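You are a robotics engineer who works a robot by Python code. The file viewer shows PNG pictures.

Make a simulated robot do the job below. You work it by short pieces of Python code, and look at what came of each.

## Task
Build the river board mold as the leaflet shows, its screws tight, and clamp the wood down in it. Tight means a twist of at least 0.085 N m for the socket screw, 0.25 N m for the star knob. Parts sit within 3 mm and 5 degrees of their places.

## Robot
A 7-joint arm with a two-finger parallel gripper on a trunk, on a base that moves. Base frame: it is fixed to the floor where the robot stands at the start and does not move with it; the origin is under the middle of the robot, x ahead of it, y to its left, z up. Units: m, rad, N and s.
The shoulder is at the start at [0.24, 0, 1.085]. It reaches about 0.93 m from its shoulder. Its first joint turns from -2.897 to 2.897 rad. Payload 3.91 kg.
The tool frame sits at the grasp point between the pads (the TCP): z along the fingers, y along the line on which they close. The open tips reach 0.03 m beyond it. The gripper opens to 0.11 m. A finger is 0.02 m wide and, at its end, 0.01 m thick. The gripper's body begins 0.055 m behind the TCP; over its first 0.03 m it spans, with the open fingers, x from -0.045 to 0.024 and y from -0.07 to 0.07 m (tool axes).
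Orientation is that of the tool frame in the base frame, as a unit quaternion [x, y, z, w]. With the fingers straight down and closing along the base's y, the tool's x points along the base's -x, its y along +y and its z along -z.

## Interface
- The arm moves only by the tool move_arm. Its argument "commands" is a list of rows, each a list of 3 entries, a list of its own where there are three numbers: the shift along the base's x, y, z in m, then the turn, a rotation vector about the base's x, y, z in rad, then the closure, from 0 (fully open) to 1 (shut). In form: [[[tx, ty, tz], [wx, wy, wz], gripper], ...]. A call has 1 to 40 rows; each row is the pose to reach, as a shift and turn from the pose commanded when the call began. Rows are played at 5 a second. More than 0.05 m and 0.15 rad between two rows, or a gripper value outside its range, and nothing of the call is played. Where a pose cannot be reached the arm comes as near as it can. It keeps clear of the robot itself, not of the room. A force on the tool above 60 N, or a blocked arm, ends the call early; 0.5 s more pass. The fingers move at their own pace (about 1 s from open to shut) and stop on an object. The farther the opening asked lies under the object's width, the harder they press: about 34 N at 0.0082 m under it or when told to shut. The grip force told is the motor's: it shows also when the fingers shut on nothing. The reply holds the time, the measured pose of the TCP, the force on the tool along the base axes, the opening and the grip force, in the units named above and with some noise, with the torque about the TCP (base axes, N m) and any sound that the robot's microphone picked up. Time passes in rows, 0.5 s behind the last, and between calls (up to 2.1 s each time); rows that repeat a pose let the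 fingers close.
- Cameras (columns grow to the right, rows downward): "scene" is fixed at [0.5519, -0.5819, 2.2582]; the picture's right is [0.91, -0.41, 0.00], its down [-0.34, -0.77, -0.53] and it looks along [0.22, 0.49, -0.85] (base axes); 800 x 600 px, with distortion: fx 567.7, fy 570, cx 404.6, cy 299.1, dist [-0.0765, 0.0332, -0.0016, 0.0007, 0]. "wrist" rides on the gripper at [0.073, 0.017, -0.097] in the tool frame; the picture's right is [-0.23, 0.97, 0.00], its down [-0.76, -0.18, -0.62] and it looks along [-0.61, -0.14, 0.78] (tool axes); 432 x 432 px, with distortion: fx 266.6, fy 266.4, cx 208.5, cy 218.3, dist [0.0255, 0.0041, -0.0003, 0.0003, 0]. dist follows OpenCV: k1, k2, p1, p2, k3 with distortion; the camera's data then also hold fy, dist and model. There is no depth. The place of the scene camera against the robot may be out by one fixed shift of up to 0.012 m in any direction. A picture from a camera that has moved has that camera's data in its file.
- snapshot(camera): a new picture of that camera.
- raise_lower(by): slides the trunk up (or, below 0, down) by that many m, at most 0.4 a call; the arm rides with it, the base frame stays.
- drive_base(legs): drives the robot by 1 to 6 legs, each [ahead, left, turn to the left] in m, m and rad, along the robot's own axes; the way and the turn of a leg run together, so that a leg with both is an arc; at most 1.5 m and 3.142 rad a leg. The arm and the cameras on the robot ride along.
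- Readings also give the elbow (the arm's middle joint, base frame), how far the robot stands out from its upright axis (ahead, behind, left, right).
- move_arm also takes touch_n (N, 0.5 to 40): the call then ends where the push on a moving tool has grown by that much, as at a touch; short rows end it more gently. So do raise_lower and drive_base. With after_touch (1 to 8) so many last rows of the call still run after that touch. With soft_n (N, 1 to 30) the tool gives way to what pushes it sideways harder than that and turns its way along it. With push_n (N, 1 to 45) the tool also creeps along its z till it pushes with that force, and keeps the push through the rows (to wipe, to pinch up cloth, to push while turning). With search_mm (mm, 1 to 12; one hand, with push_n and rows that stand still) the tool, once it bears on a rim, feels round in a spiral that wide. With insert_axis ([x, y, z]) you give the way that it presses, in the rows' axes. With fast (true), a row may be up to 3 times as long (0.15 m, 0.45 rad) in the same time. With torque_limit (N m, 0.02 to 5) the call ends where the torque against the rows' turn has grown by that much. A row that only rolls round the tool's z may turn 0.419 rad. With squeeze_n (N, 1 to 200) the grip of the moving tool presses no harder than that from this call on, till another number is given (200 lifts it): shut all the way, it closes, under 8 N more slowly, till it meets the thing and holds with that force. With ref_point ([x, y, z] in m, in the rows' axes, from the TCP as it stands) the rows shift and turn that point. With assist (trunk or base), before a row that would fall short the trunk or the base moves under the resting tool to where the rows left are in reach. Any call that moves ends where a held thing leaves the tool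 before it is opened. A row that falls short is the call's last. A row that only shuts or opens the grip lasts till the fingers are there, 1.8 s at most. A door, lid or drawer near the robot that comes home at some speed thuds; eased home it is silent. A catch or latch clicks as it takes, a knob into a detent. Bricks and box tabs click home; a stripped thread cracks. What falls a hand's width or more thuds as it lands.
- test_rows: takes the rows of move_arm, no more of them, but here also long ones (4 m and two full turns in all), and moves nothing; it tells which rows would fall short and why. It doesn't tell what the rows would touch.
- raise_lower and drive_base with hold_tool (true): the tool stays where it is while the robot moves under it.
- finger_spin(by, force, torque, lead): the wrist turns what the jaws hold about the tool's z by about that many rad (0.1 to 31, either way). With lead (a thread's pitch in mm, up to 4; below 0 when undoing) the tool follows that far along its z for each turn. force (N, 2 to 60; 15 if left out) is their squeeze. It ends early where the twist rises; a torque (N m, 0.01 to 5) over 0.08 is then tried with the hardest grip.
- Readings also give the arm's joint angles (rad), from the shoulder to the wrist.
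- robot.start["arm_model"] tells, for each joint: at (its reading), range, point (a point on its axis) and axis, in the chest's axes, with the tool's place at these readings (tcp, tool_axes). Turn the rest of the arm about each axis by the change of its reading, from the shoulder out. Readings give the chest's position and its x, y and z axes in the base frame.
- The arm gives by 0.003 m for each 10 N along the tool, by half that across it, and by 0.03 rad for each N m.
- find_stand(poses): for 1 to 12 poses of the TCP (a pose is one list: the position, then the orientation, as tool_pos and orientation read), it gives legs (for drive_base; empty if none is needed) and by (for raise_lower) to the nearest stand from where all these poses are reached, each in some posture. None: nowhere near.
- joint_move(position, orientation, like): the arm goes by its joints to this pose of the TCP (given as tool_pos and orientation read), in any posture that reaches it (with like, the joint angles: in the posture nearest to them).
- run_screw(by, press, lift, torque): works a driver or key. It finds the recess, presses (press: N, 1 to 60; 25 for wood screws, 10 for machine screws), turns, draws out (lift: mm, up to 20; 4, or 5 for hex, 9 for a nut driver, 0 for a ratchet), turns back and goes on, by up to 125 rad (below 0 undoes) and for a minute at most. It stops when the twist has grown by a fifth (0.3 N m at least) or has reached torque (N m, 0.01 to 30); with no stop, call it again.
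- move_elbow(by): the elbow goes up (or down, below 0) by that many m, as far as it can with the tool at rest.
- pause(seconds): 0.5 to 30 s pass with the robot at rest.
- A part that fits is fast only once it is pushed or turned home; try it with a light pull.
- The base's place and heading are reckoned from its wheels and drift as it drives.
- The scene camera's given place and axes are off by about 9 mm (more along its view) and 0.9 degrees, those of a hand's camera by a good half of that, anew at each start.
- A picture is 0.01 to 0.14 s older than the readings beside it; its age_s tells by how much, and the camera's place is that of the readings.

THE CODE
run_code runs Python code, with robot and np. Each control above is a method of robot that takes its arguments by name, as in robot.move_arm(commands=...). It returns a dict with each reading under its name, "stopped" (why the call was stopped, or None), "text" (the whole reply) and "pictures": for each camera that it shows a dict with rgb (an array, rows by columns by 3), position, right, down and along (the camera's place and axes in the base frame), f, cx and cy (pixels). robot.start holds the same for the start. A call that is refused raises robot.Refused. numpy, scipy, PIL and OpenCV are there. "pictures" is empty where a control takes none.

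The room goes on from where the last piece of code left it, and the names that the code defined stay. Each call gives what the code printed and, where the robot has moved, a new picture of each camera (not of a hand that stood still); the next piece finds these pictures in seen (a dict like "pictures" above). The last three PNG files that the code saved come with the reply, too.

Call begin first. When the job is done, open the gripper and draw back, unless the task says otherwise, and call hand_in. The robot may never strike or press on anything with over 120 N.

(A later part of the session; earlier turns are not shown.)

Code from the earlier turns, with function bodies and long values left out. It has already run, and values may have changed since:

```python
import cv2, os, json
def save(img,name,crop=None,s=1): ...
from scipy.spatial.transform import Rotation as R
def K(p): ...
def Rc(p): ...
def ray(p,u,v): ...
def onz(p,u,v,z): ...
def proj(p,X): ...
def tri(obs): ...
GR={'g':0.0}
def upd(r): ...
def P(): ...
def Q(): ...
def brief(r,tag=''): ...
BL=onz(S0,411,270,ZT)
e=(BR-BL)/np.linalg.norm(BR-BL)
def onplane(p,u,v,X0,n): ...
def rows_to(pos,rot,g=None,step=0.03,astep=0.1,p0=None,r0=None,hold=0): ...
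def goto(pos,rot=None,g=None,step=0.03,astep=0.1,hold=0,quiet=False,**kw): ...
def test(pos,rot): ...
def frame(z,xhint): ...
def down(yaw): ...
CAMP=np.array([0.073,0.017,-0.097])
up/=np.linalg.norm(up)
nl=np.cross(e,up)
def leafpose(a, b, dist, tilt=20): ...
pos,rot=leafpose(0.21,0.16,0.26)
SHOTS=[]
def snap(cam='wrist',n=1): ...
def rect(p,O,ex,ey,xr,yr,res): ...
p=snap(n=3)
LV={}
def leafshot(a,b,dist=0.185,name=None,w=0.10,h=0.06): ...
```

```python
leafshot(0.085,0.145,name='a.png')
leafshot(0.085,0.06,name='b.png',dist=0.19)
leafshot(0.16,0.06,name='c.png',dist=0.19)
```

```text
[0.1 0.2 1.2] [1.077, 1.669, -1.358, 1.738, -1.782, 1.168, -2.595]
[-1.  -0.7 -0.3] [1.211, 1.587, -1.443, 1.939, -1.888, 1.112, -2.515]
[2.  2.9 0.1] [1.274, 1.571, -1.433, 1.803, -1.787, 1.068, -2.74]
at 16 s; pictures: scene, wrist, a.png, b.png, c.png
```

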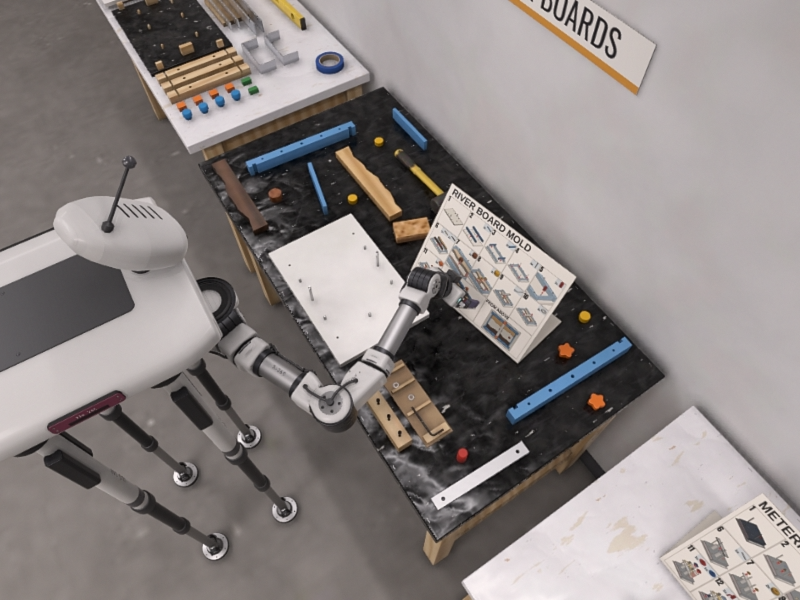

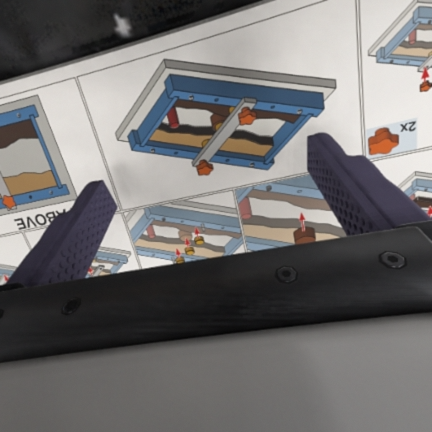

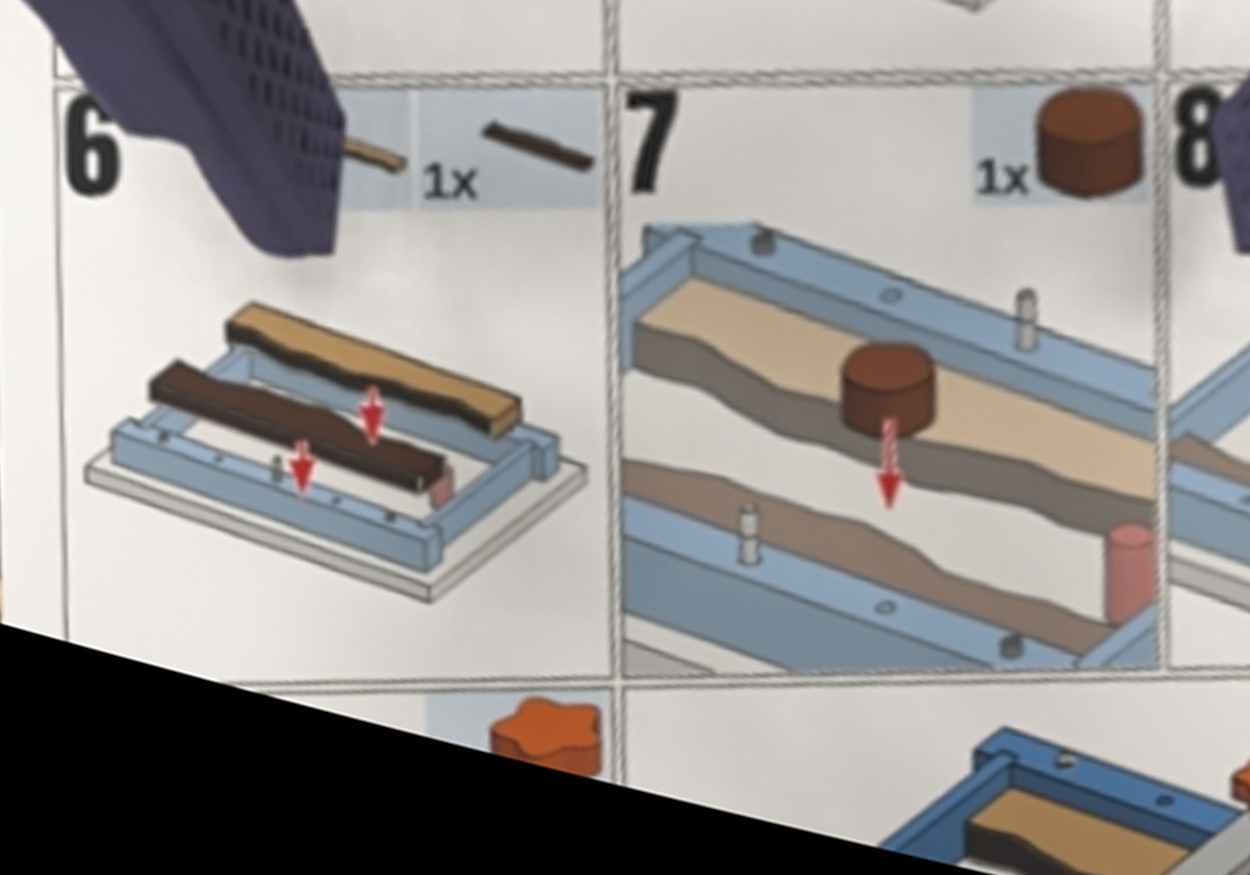

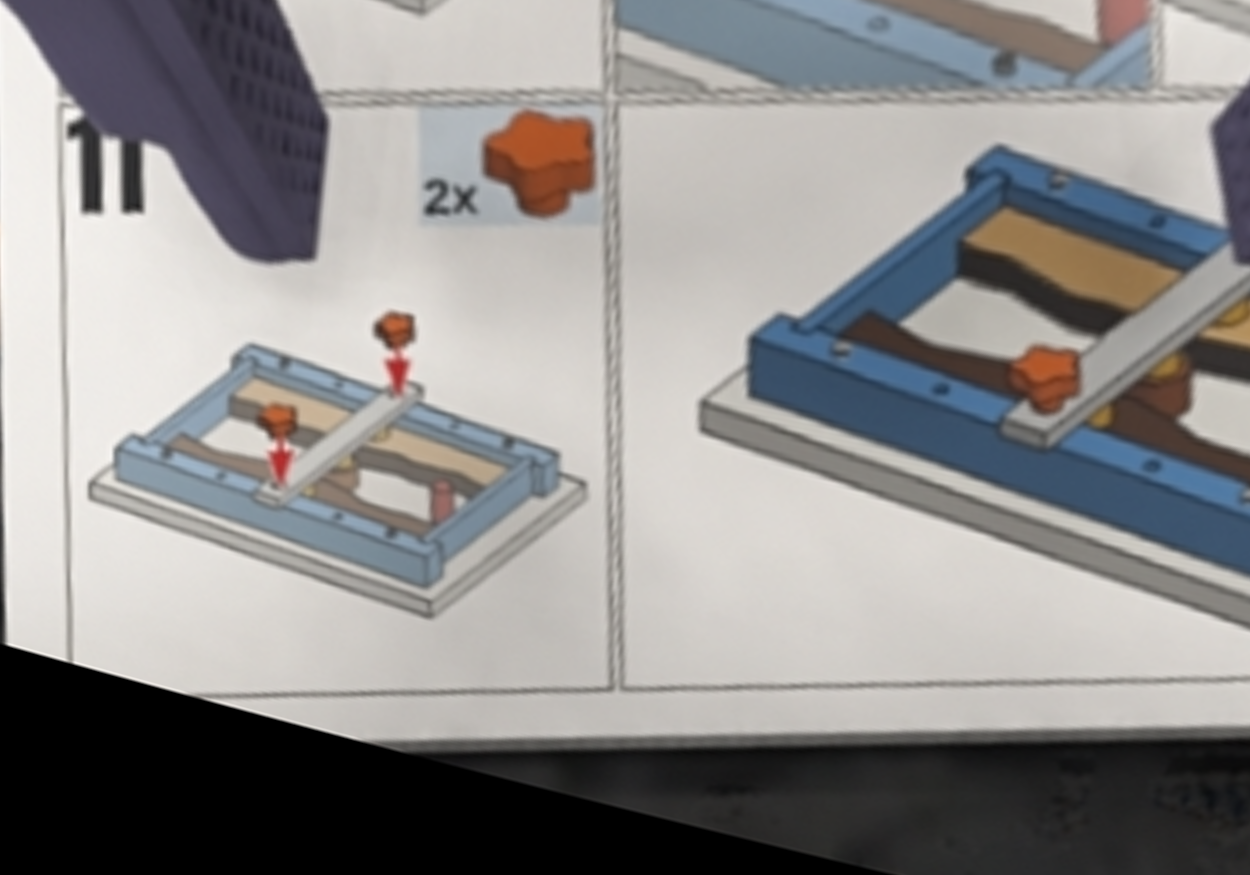

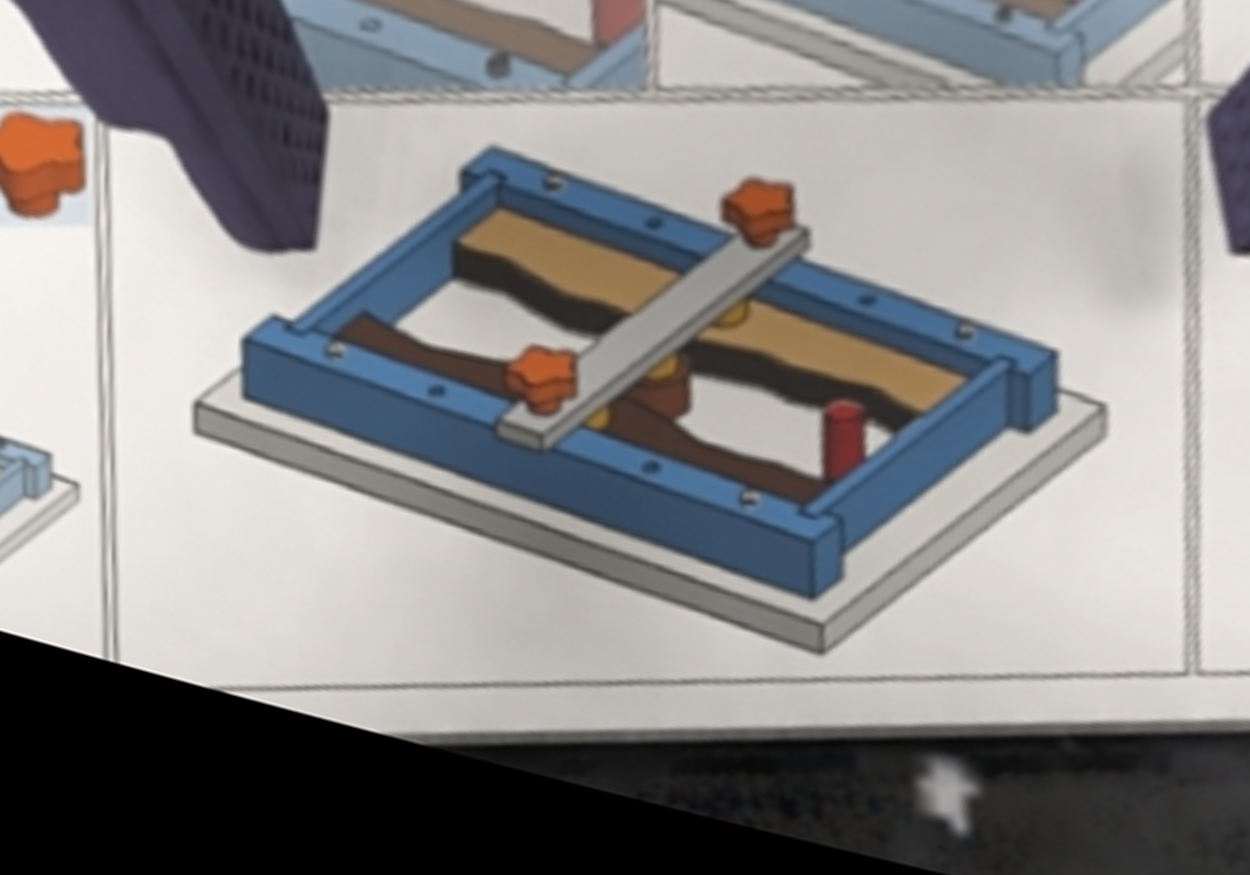

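```python
def leafpose2(a,b,dist,roll,tilt=20):
    tgt=BL+e*a+up*b; vd=-nl; t=np.radians(tilt)
    z=vd*np.cos(t)-up*np.sin(t)
    rot=R.from_rotvec(vd*roll)*frame(z,-up)
    cam=tgt+nl*dist
    return cam-rot.apply(CAMP),rot
def leafshot2(a,b,dist=0.185,roll=0.7,name=None,w=0.10,h=0.06):
    pos,rot=leafpose2(a,b,dist,roll)
    tips=[pos+rot.apply([0,s*0.065,0.03]) for s in(-1,1)]
    print('tips z',[t[2].round(3) for t in tips],'clear',[((t-BL)@nl).round(3) for t in tips])
    assert min(t[2] for t in tips)>0.885 and min((t-BL)@nl for t in tips)>0.025
    r=goto(pos,rot,hold=2,quiet=True)
    print(((P()-pos)*1000).round(1),r['joint angles'])
    p=snap(n=3); LV[(a,b)]=p
    if name: save(rect(p,BL,e,up,(a-w,a+w),(b-h-0.02,b+h),0.00016),name)
pos,rot=leafpose2(0.25,0.14,0.24,0.7); goto(pos,rot)
leafshot2(0.26,0.15,name='a.png')
leafshot2(0.37,0.24,name='b.png',dist=0.19)
leafshot2(0.335,0.065,name='c.png',dist=0.195)
```

```text
t 17.5 pos [1.0381, 0.0355, 1.0465] q [0.111, 0.916, 0.27, 0.276] F [0.7, -0.1, -0.1] T [0.04, 0.01, 0.0] open 0.11 gf 0.1 stopped None
    ["joints allow a turn about the tool's z of: [5.76, -0.349]"]
    err mm [-2.3 -1.2 -1.1] rot deg [ 0.15 -0.32  0.4 ] J [1.307, 1.525, -1.21, 1.424, -1.365, 1.19, -2.662]
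tips z [np.float64(0.971), np.float64(1.043)] clear [np.float64(0.041), np.float64(0.041)]
[ 1.4 -0.3  0.2] [1.154, 1.534, -1.234, 1.213, -1.384, 1.168, -2.724]
tips z [np.float64(1.051), np.float64(1.123)] clear [np.float64(0.046), np.float64(0.046)]
[-30.1  34.3 -31.6] [0.892, 1.58, -0.918, 0.661, -1.553, 1.395, -3.009]
tips z [np.float64(0.903), np.float64(0.975)] clear [np.float64(0.051), np.float64(0.051)]
[ 0.1 -0.7  1.2] [1.168, 1.239, -0.934, 1.14, -1.662, 1.36, -2.951]
at 21 s; pictures: scene, wrist, a.png, b.png, c.png
```

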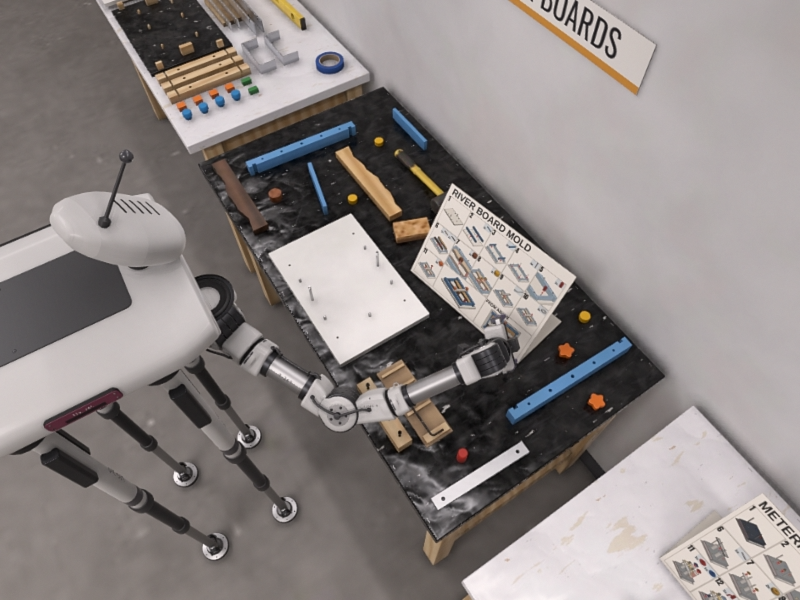

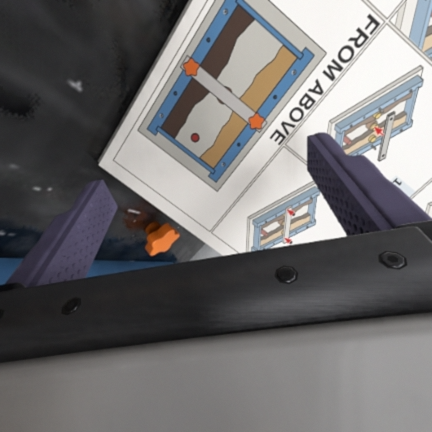

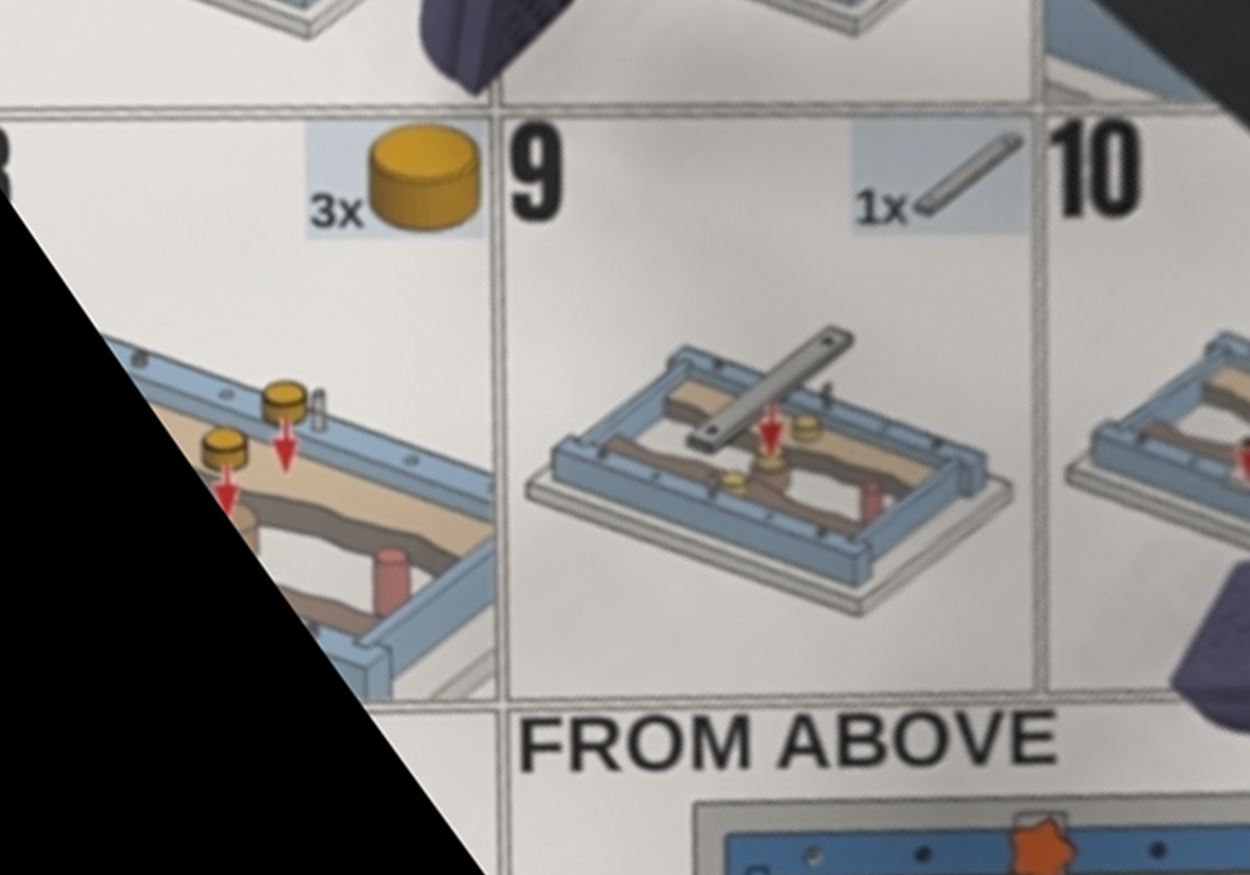

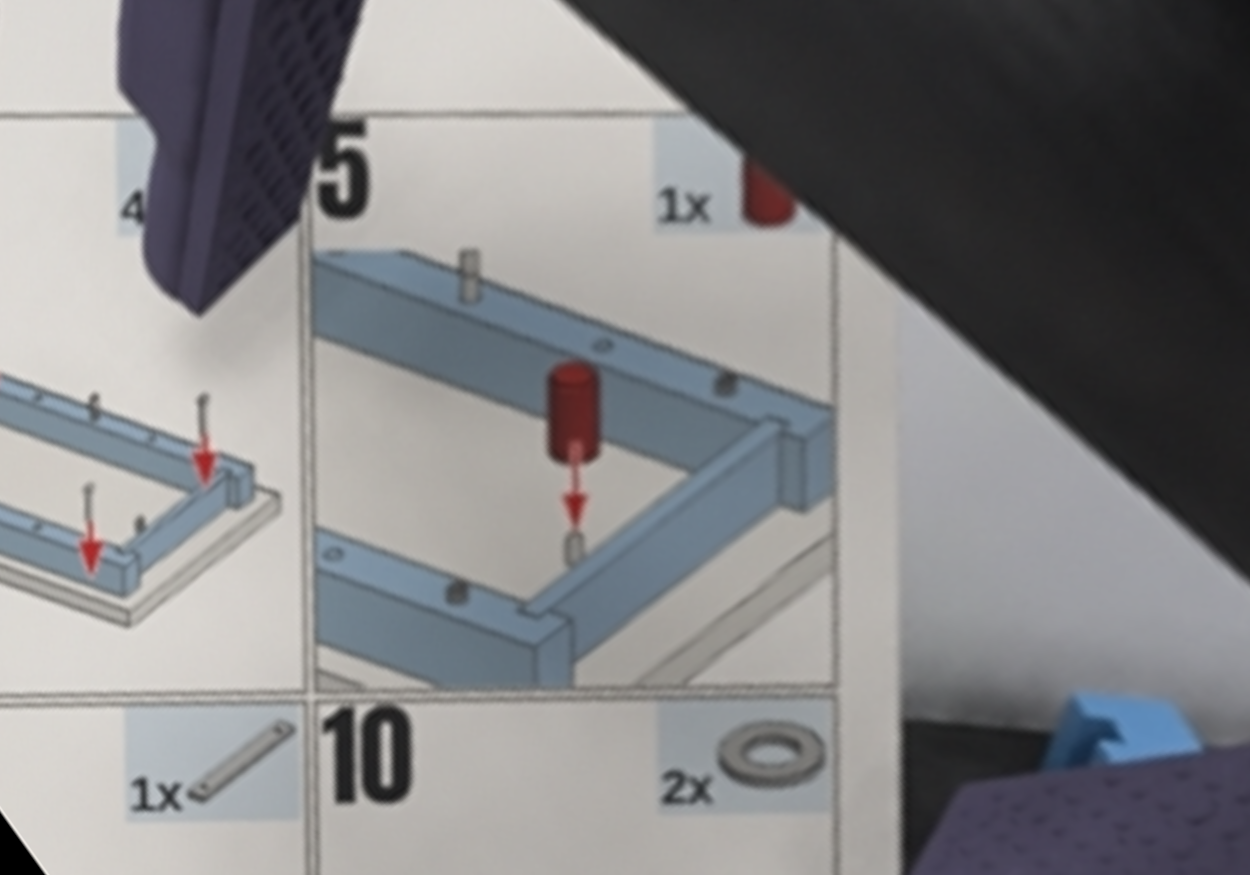

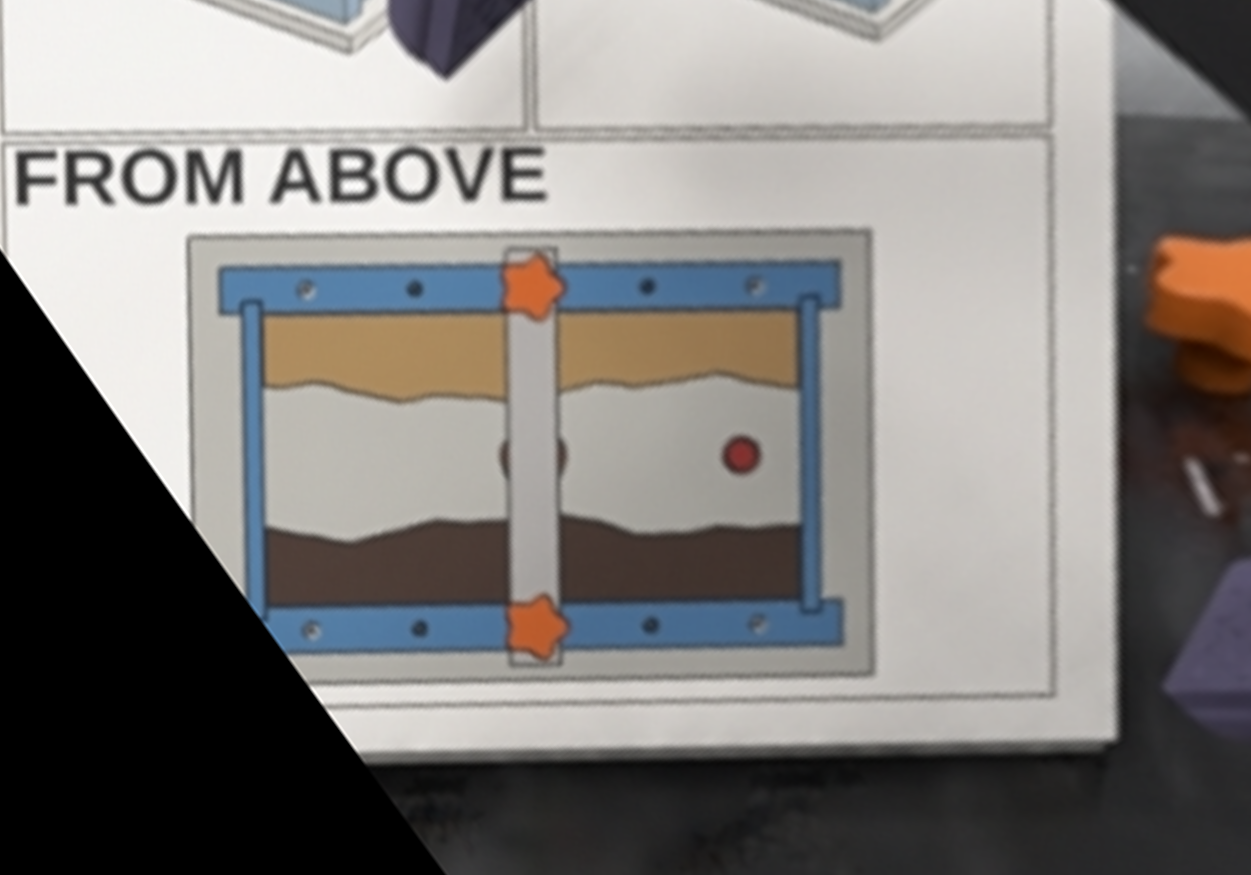

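```python
def leafshot3(a,b,dist=0.165,roll=0.5,tilt=12,name=None,w=0.055,h=0.05,n=4):
    pos,rot=leafpose2(a,b,dist,roll,tilt)
    tips=[pos+rot.apply([x,s*0.065,0.03]) for s in(-1,1) for x in (-0.01,0.01)]
    print('tips z',min(t[2] for t in tips).round(3),'clear',min((t-BL)@nl for t in tips).round(3))
    assert min(t[2] for t in tips)>0.885 and min((t-BL)@nl for t in tips)>0.02
    r=goto(pos,rot,hold=3,quiet=True)
    print(((P()-pos)*1000).round(1),r['joint angles'])
    p=snap(n=n); LV[(a,b)]=p
    if name: save(rect(p,BL,e,up,(a-w,a+w),(b-h,b+h),0.0001),name)
    return p
pos,rot=leafpose2(0.3,0.12,0.21,0.7); goto(pos,rot,quiet=True)
L10=leafshot3(0.375,0.15,roll=0.9,name='a.png')
L9=leafshot3(0.295,0.15,roll=0.7,name='b.png')
L8=leafshot3(0.21,0.15,roll=0.4,name='c.png')
```

```text
tips z 0.957 clear 0.024
[ 2.5 -0.9  0. ] [0.92, 1.459, -0.824, 0.576, -1.578, 1.246, -3.018]
tips z 0.971 clear 0.024
[ 0.1  2.5 -0.7] [1.054, 1.34, -0.929, 1.131, -1.721, 1.215, -2.791]
tips z 0.993 clear 0.024
[-1.6 -2.8  0.2] [1.077, 1.33, -1.019, 1.442, -1.857, 1.225, -2.756]
at 27 s; pictures: scene, wrist, a.png, b.png, c.png
```

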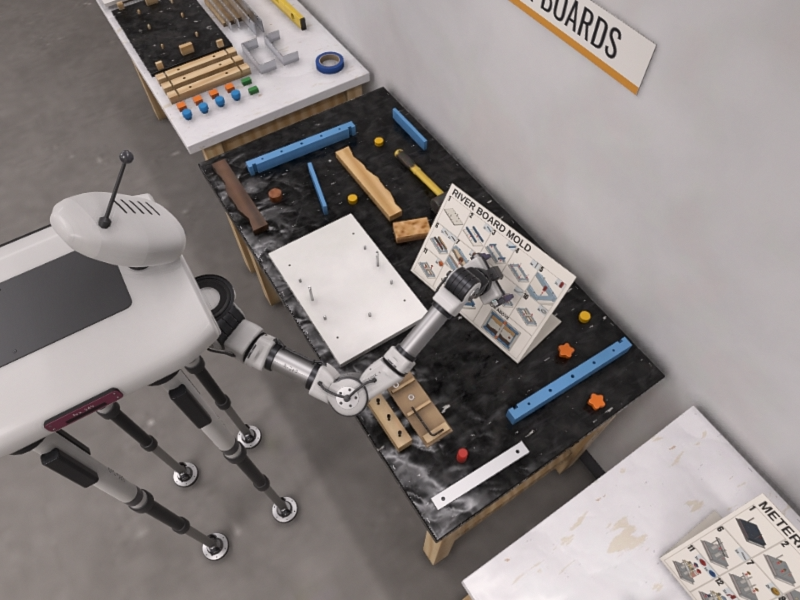

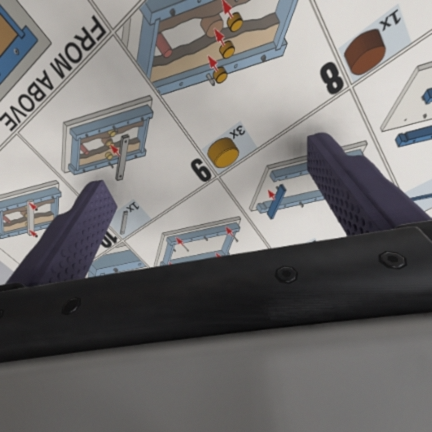

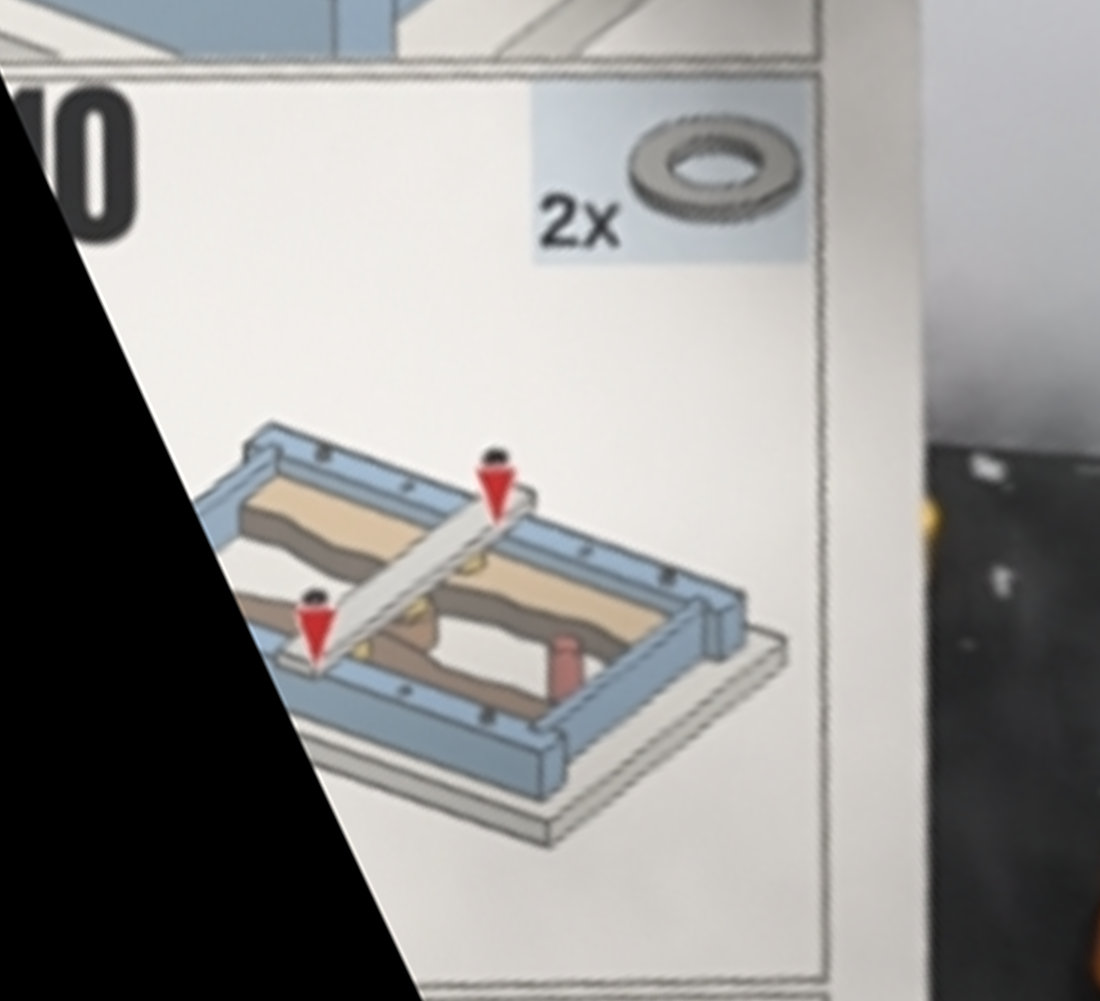

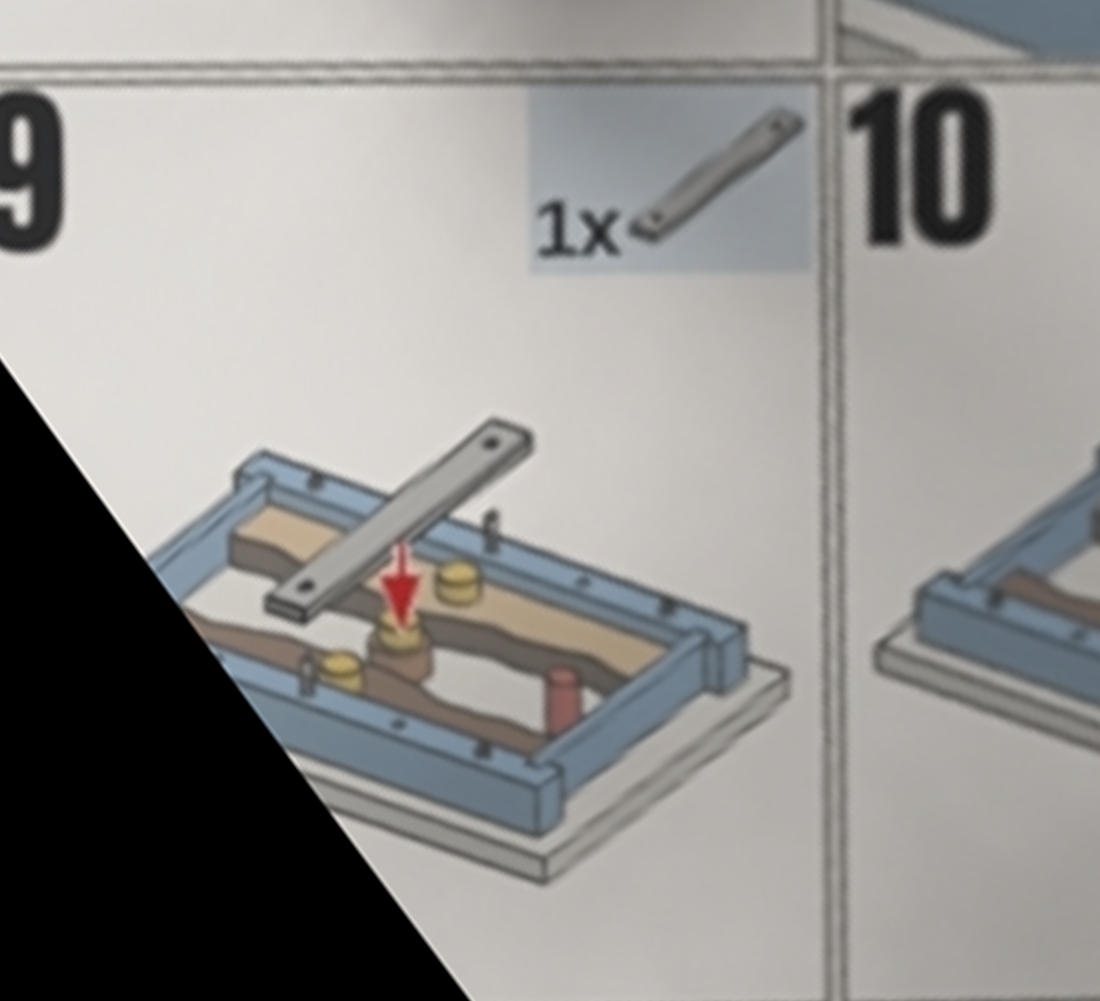

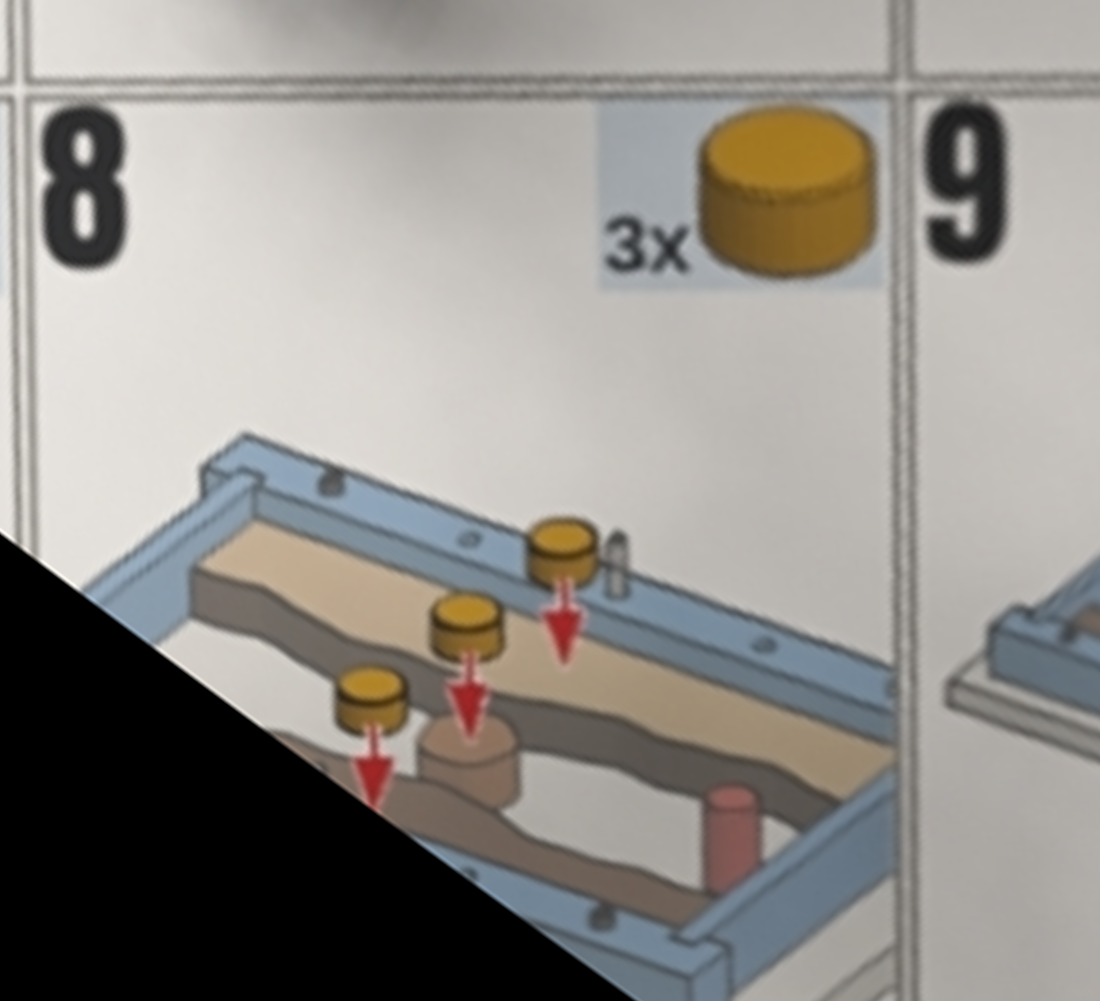

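```python
L8=leafshot3(0.20,0.118,roll=0.25); save(rect(L8,BL,e,up,(0.155,0.265),(0.095,0.195),0.0001),'a.png')
L7=leafshot3(0.115,0.118,roll=0.2); save(rect(L7,BL,e,up,(0.07,0.18),(0.095,0.195),0.0001),'b.png')
L6=leafshot3(0.035,0.118,roll=0.2); save(rect(L6,BL,e,up,(-0.015,0.095),(0.095,0.195),0.0001),'c.png')
```

```text
tips z 0.977 clear 0.024
[1.  1.9 1.2] [1.124, 1.297, -1.082, 1.562, -1.923, 1.204, -2.805]
tips z 0.981 clear 0.024
[-0.  -0.9 -0.9] [1.084, 1.293, -1.133, 1.751, -2.04, 1.25, -2.602]
tips z 0.981 clear 0.024
[-0.2  0.8 -1.3] [1.002, 1.299, -1.164, 1.871, -2.133, 1.302, -2.41]
at 31 s; pictures: scene, wrist, a.png, b.png, c.png
```

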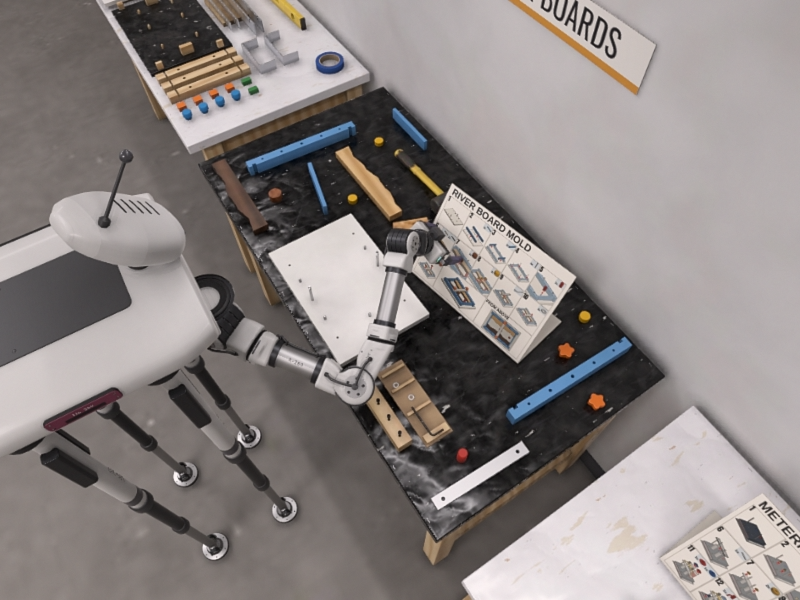

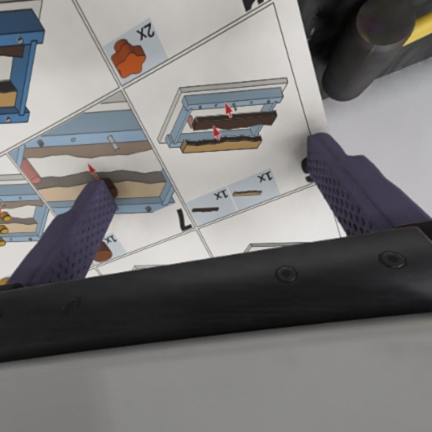

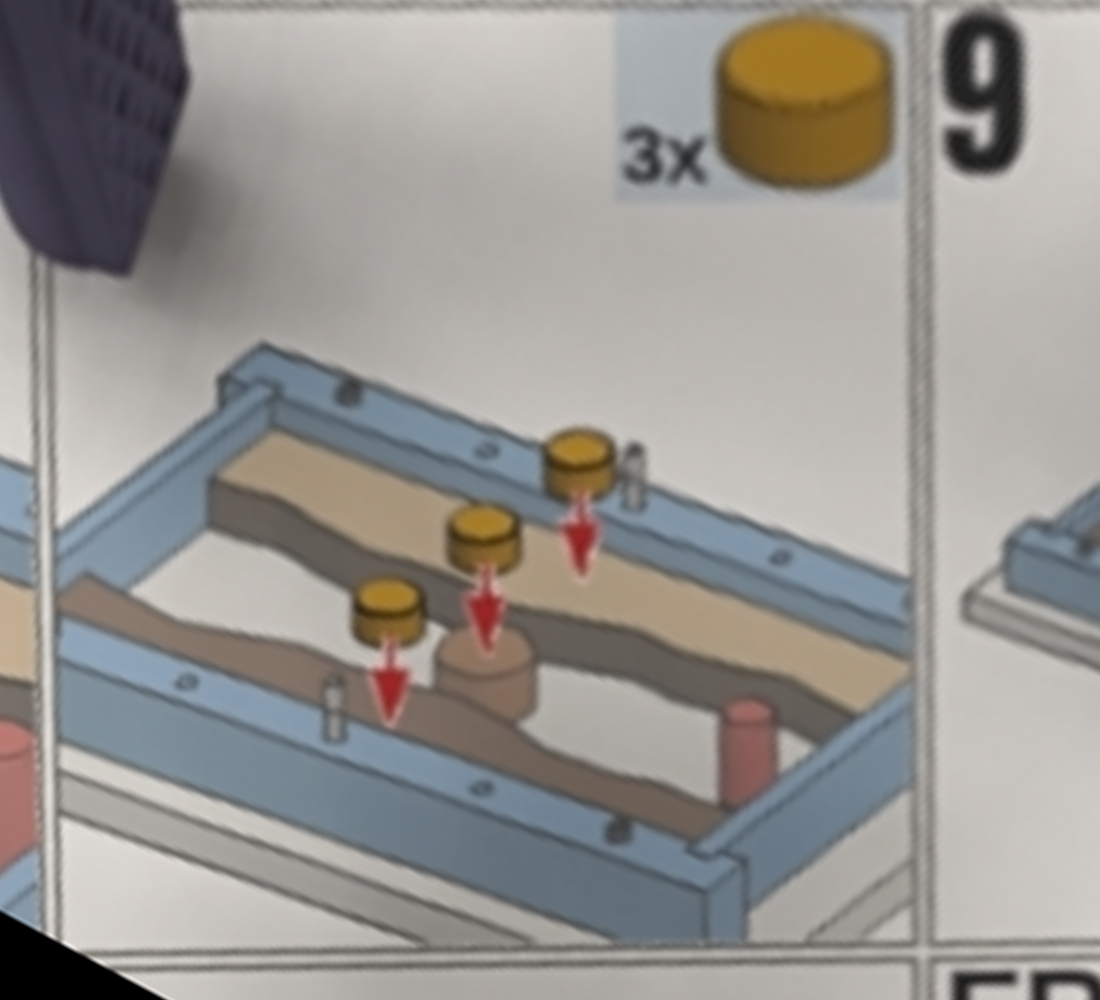

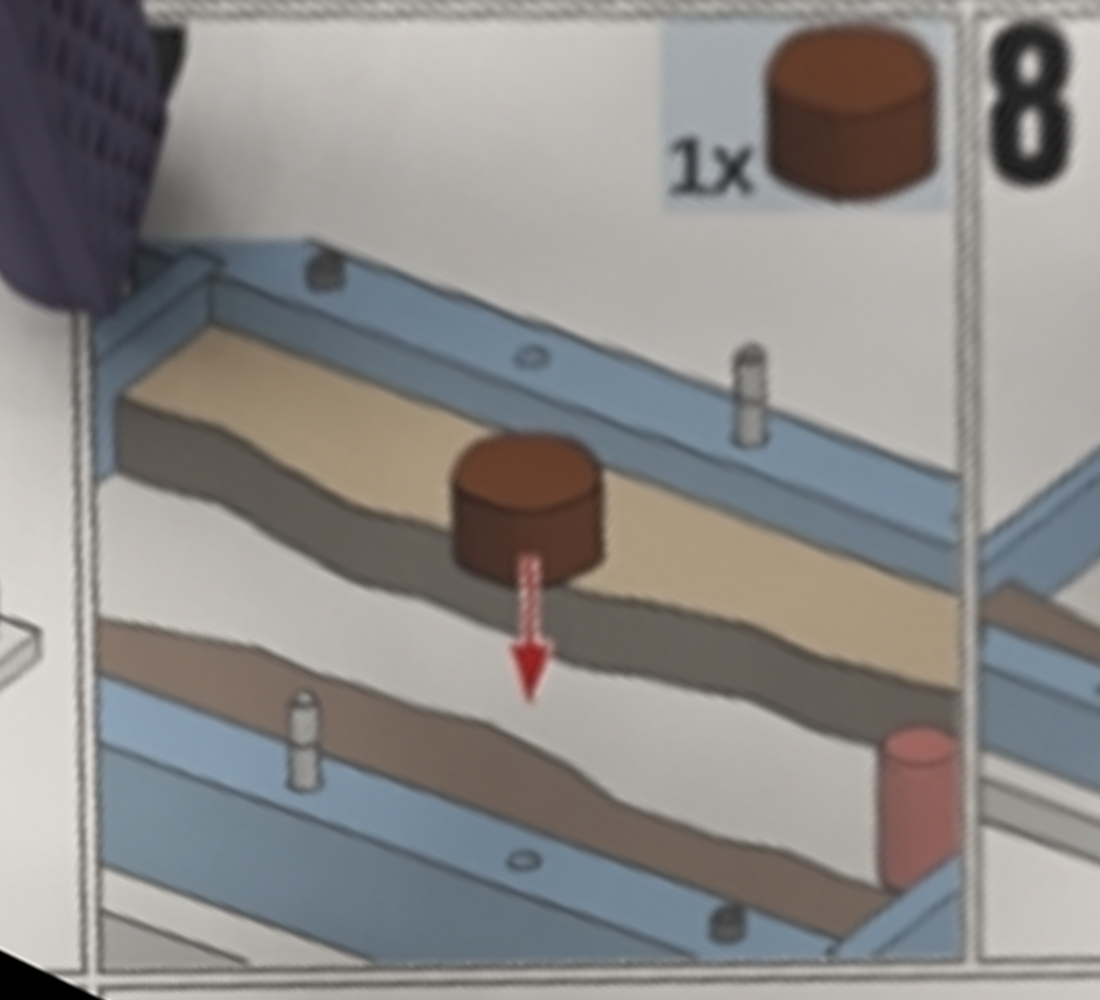

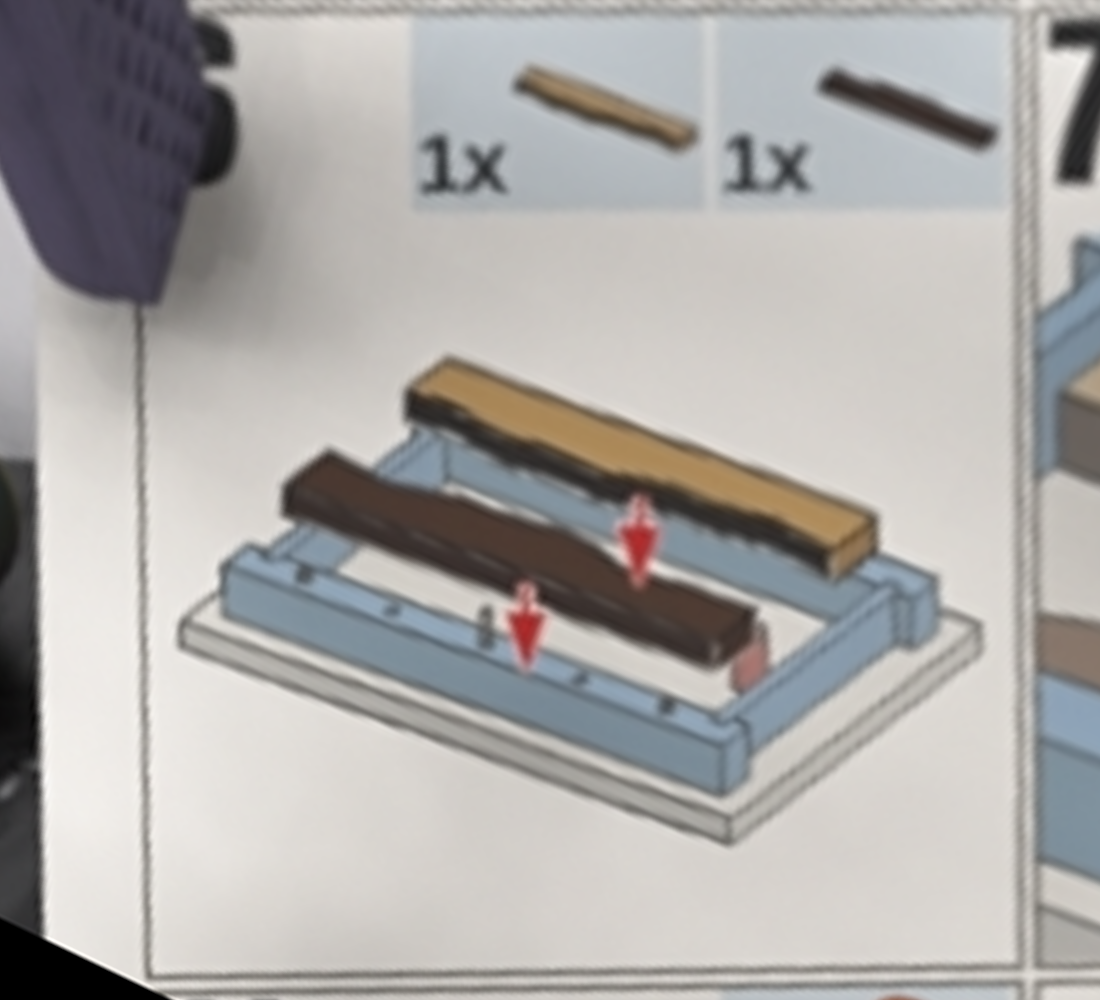

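```python
for p in SHOTS:
    print(p['id'],(p['tq'].inv().apply(p['position']-p['tp'])*1000).round(2), np.degrees((p['tq'].inv()*R.from_matrix(Rc(p))).as_rotvec()).round(2),p['age_s'])
print(repr(SHOTS[-1]['position']),SHOTS[-1]['right'].tolist(),SHOTS[-1]['position'].tolist())
r=robot.snapshot(camera='wrist'); print(r.keys(), r['text'])
YAW=0.159
goto(P()+nl*0.08,Q())
goto([0.80,0.33,1.08],down(YAW),hold=2)
```

```text
0 [ 71.13  16.61 -97.56] [-27.36 -34.57  98.76] 0.127
1 [ 71.31  16.4  -97.43] [-27.54 -34.48  98.72] 0.125
2 [ 72.05  15.46 -97.52] [-27.45 -34.66  98.81] 0.124
3 [ 71.47  16.61 -96.94] [-27.53 -34.51  98.59] 0.121
4 [ 71.64  16.86 -98.38] [-27.37 -34.54  98.62] 0.102
5 [ 70.26  18.9  -97.1 ] [-27.37 -34.46  98.74] 0.133
6 [ 71.64  16.52 -98.85] [-27.39 -34.41  98.78] 0.131
7 [ 73.24  17.69 -99.96] [-27.46 -34.52  98.84] 0.125
8 [ 72.07  18.68 -96.64] [-27.48 -34.55  98.66] 0.106
9 [ 73.13  20.14 -95.  ] [-27.56 -34.5   98.67] 0.12
10 [ 72.85  17.42 -96.  ] [-27.44 -34.57  98.67] 0.115
11 [ 72.82  17.25 -98.77] [-27.39 -34.49  98.72] 0.113
12 [ 73.25  17.24 -97.02] [-27.41 -34.61  98.67] 0.11
13 [ 73.29  16.33 -97.67] [-27.39 -34.61  98.72] 0.108
14 [ 73.06  17.45 -97.01] [-27.56 -34.54  98.67] 0.106
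15 [ 71.53  16.76 -97.78] [-27.46 -34.68  98.66] 0.103
array([0.9074, 0.2561, 1.0369]) [-0.0586, 0.9426, 0.3288] [0.9074, 0.2561, 1.0369]
dict_keys(['stopped', 'text', 'taken', 'pictures']) taken
 t 31.6 pos [0.9625, 0.2464, 1.0603] q [-0.072, 0.912, 0.122, 0.385] F [0.5, -0.4, -0.5] T [-0.01, -0.01, -0.03] open 0.11 gf 0.0 stopped None
    ["joints allow a turn about the tool's z of: [5.934, -0.698]"]
    err mm [-0.1 -1.2  0.9] rot deg [-0.18 -0.64 -0.04] J [1.129, 1.332, -1.1, 2.072, -2.039, 1.4, -2.349]
 t 33.9 pos [0.7994, 0.3296, 1.0803] q [-0.08, 0.997, 0.003, -0.003] F [-0.1, -0.4, -0.7] T [-0.01, -0.01, 0.04] open 0.11 gf 0.0 stopped None
    ['mean force: [-0.38, 0.75, -0.4]', "joints allow a turn about the tool's z of: [5.061, -1.047]"]
    err mm [-0.6 -0.4  0.3] rot deg [0.32 0.37 0.07] J [0.918, 1.843, -1.204, 1.983, -1.162, 1.78, -1.988]
at 34 s; pictures: scene, wrist
```

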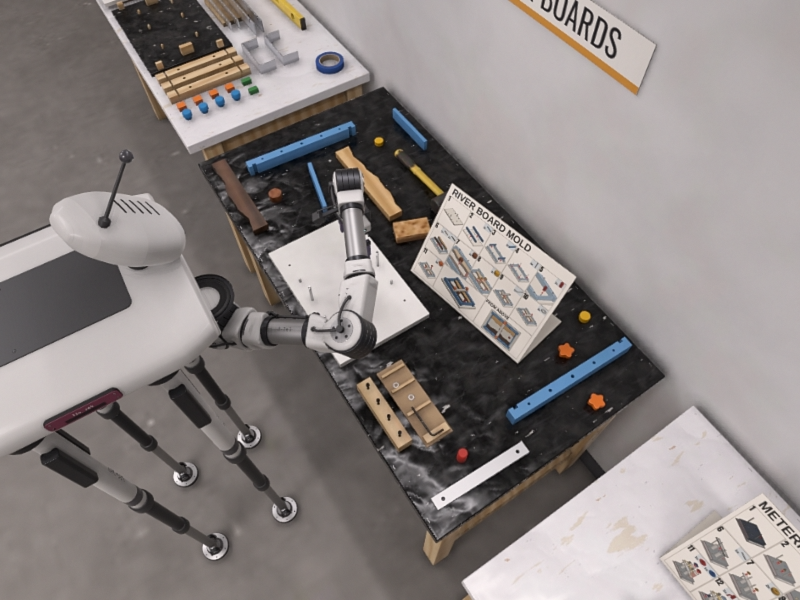

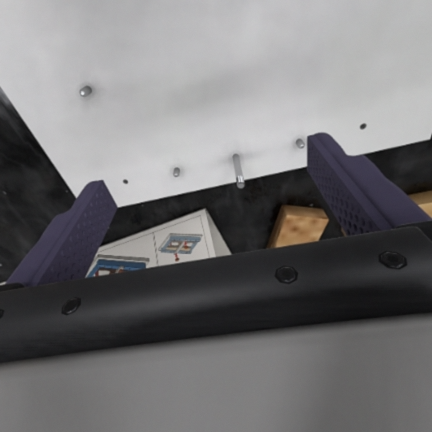

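```python
def rel(d,w=(0,0,0),n=None,hold=2,g=None,**kw):
    if g is not None: GR['g']=g
    d=np.array(d,float);w=np.array(w,float)
    if n is None: n=int(max(1,np.ceil(np.linalg.norm(d)/0.03),np.ceil(np.linalg.norm(w)/0.1)))
    rows=[[list(map(float,d*(i+1)/n)),list(map(float,w*(i+1)/n)),float(GR['g'])] for i in range(n)]
    return upd(robot.move_arm(commands=rows+[rows[-1]]*hold,**kw))
p0=snap(); cum=np.zeros(3)
for d in [(0,0,0),(0.002,0,0),(0.002,0,0),(0.01,0,0),(-0.05,0,0),(0,0.05,0),(0,0,-0.03),(0.036,-0.05,0.03),(0,0,0),(-0.05,0,0),(0.05,0,0)]:
    r=rel(d);cum+=d; p=r['pictures']['wrist'] if 'wrist' in r['pictures'] else snap()
    print(d,'tool',((P()-p0['tp']-cum)*1000).round(1),'cam',((p['position']-p0['position']-cum)*1000).round(1),'rot',np.degrees((R.from_matrix(Rc(p))*R.from_matrix(Rc(p0)).inv()).as_rotvec()).round(2),np.degrees((Q()*p0['tq'].inv()).as_rotvec()).round(2))
```

```text
(0, 0, 0) tool [0.  0.3 0. ] cam [0.  0.1 0. ] rot [ 0.03 -0.01  0.03] [0. 0. 0.]
(0.002, 0, 0) tool [ 0.6  1.2 -0.6] cam [ 0.1  0.9 -0.3] rot [ 0.09 -0.13  0.  ] [0. 0. 0.]
(0.002, 0, 0) tool [ 0.5  0.9 -0.2] cam [ 1.7 -0.2 -0.6] rot [ 0.01 -0.08 -0.01] [0. 0. 0.]
(0.01, 0, 0) tool [ 0.1  1.9 -1.2] cam [1.4 0.4 1.2] rot [ 0.14 -0.01  0.04] [-0.22 -0.13  0.11]
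(-0.05, 0, 0) tool [0.2 1.6 0.5] cam [1.5 1.6 0.9] rot [ 0.03 -0.14 -0.09] [-0.1  -0.24  0.11]
(0, 0.05, 0) tool [ 0.2  1.1 -0.1] cam [1.3 1.2 1. ] rot [ 0.02 -0.01 -0.03] [-0.1  -0.12  0.11]
(0, 0, -0.03) tool [-0.6  0.7 -0.1] cam [ 1.9 -0.1 -0.1] rot [ 0.06 -0.09  0.02] [-0.1  -0.12  0.11]
(0.036, -0.05, 0.03) tool [-1.1  0.5 -0.5] cam [ 1.6 -1.8 -0.8] rot [ 0.03 -0.02  0.05] [-0.1  -0.12  0.11]
(0, 0, 0) tool [-1.2  0.6 -0.6] cam [ 1.4 -1.6 -0.9] rot [-0.02 -0.05  0.04] [-0.1  -0.12  0.11]
(-0.05, 0, 0) tool [ 0.2  0.3 -1. ] cam [-0.6  1.  -1.1] rot [ 0.08 -0.09 -0.11] [-0.09 -0.35  0.11]
(0.05, 0, 0) tool [-0.7  0.3 -2.1] cam [ 1.3 -0.2 -0.2] rot [-0.04 -0.01 -0.03] [-0.22 -0.13  0.  ]
at 43 s; pictures: scene, wrist
```

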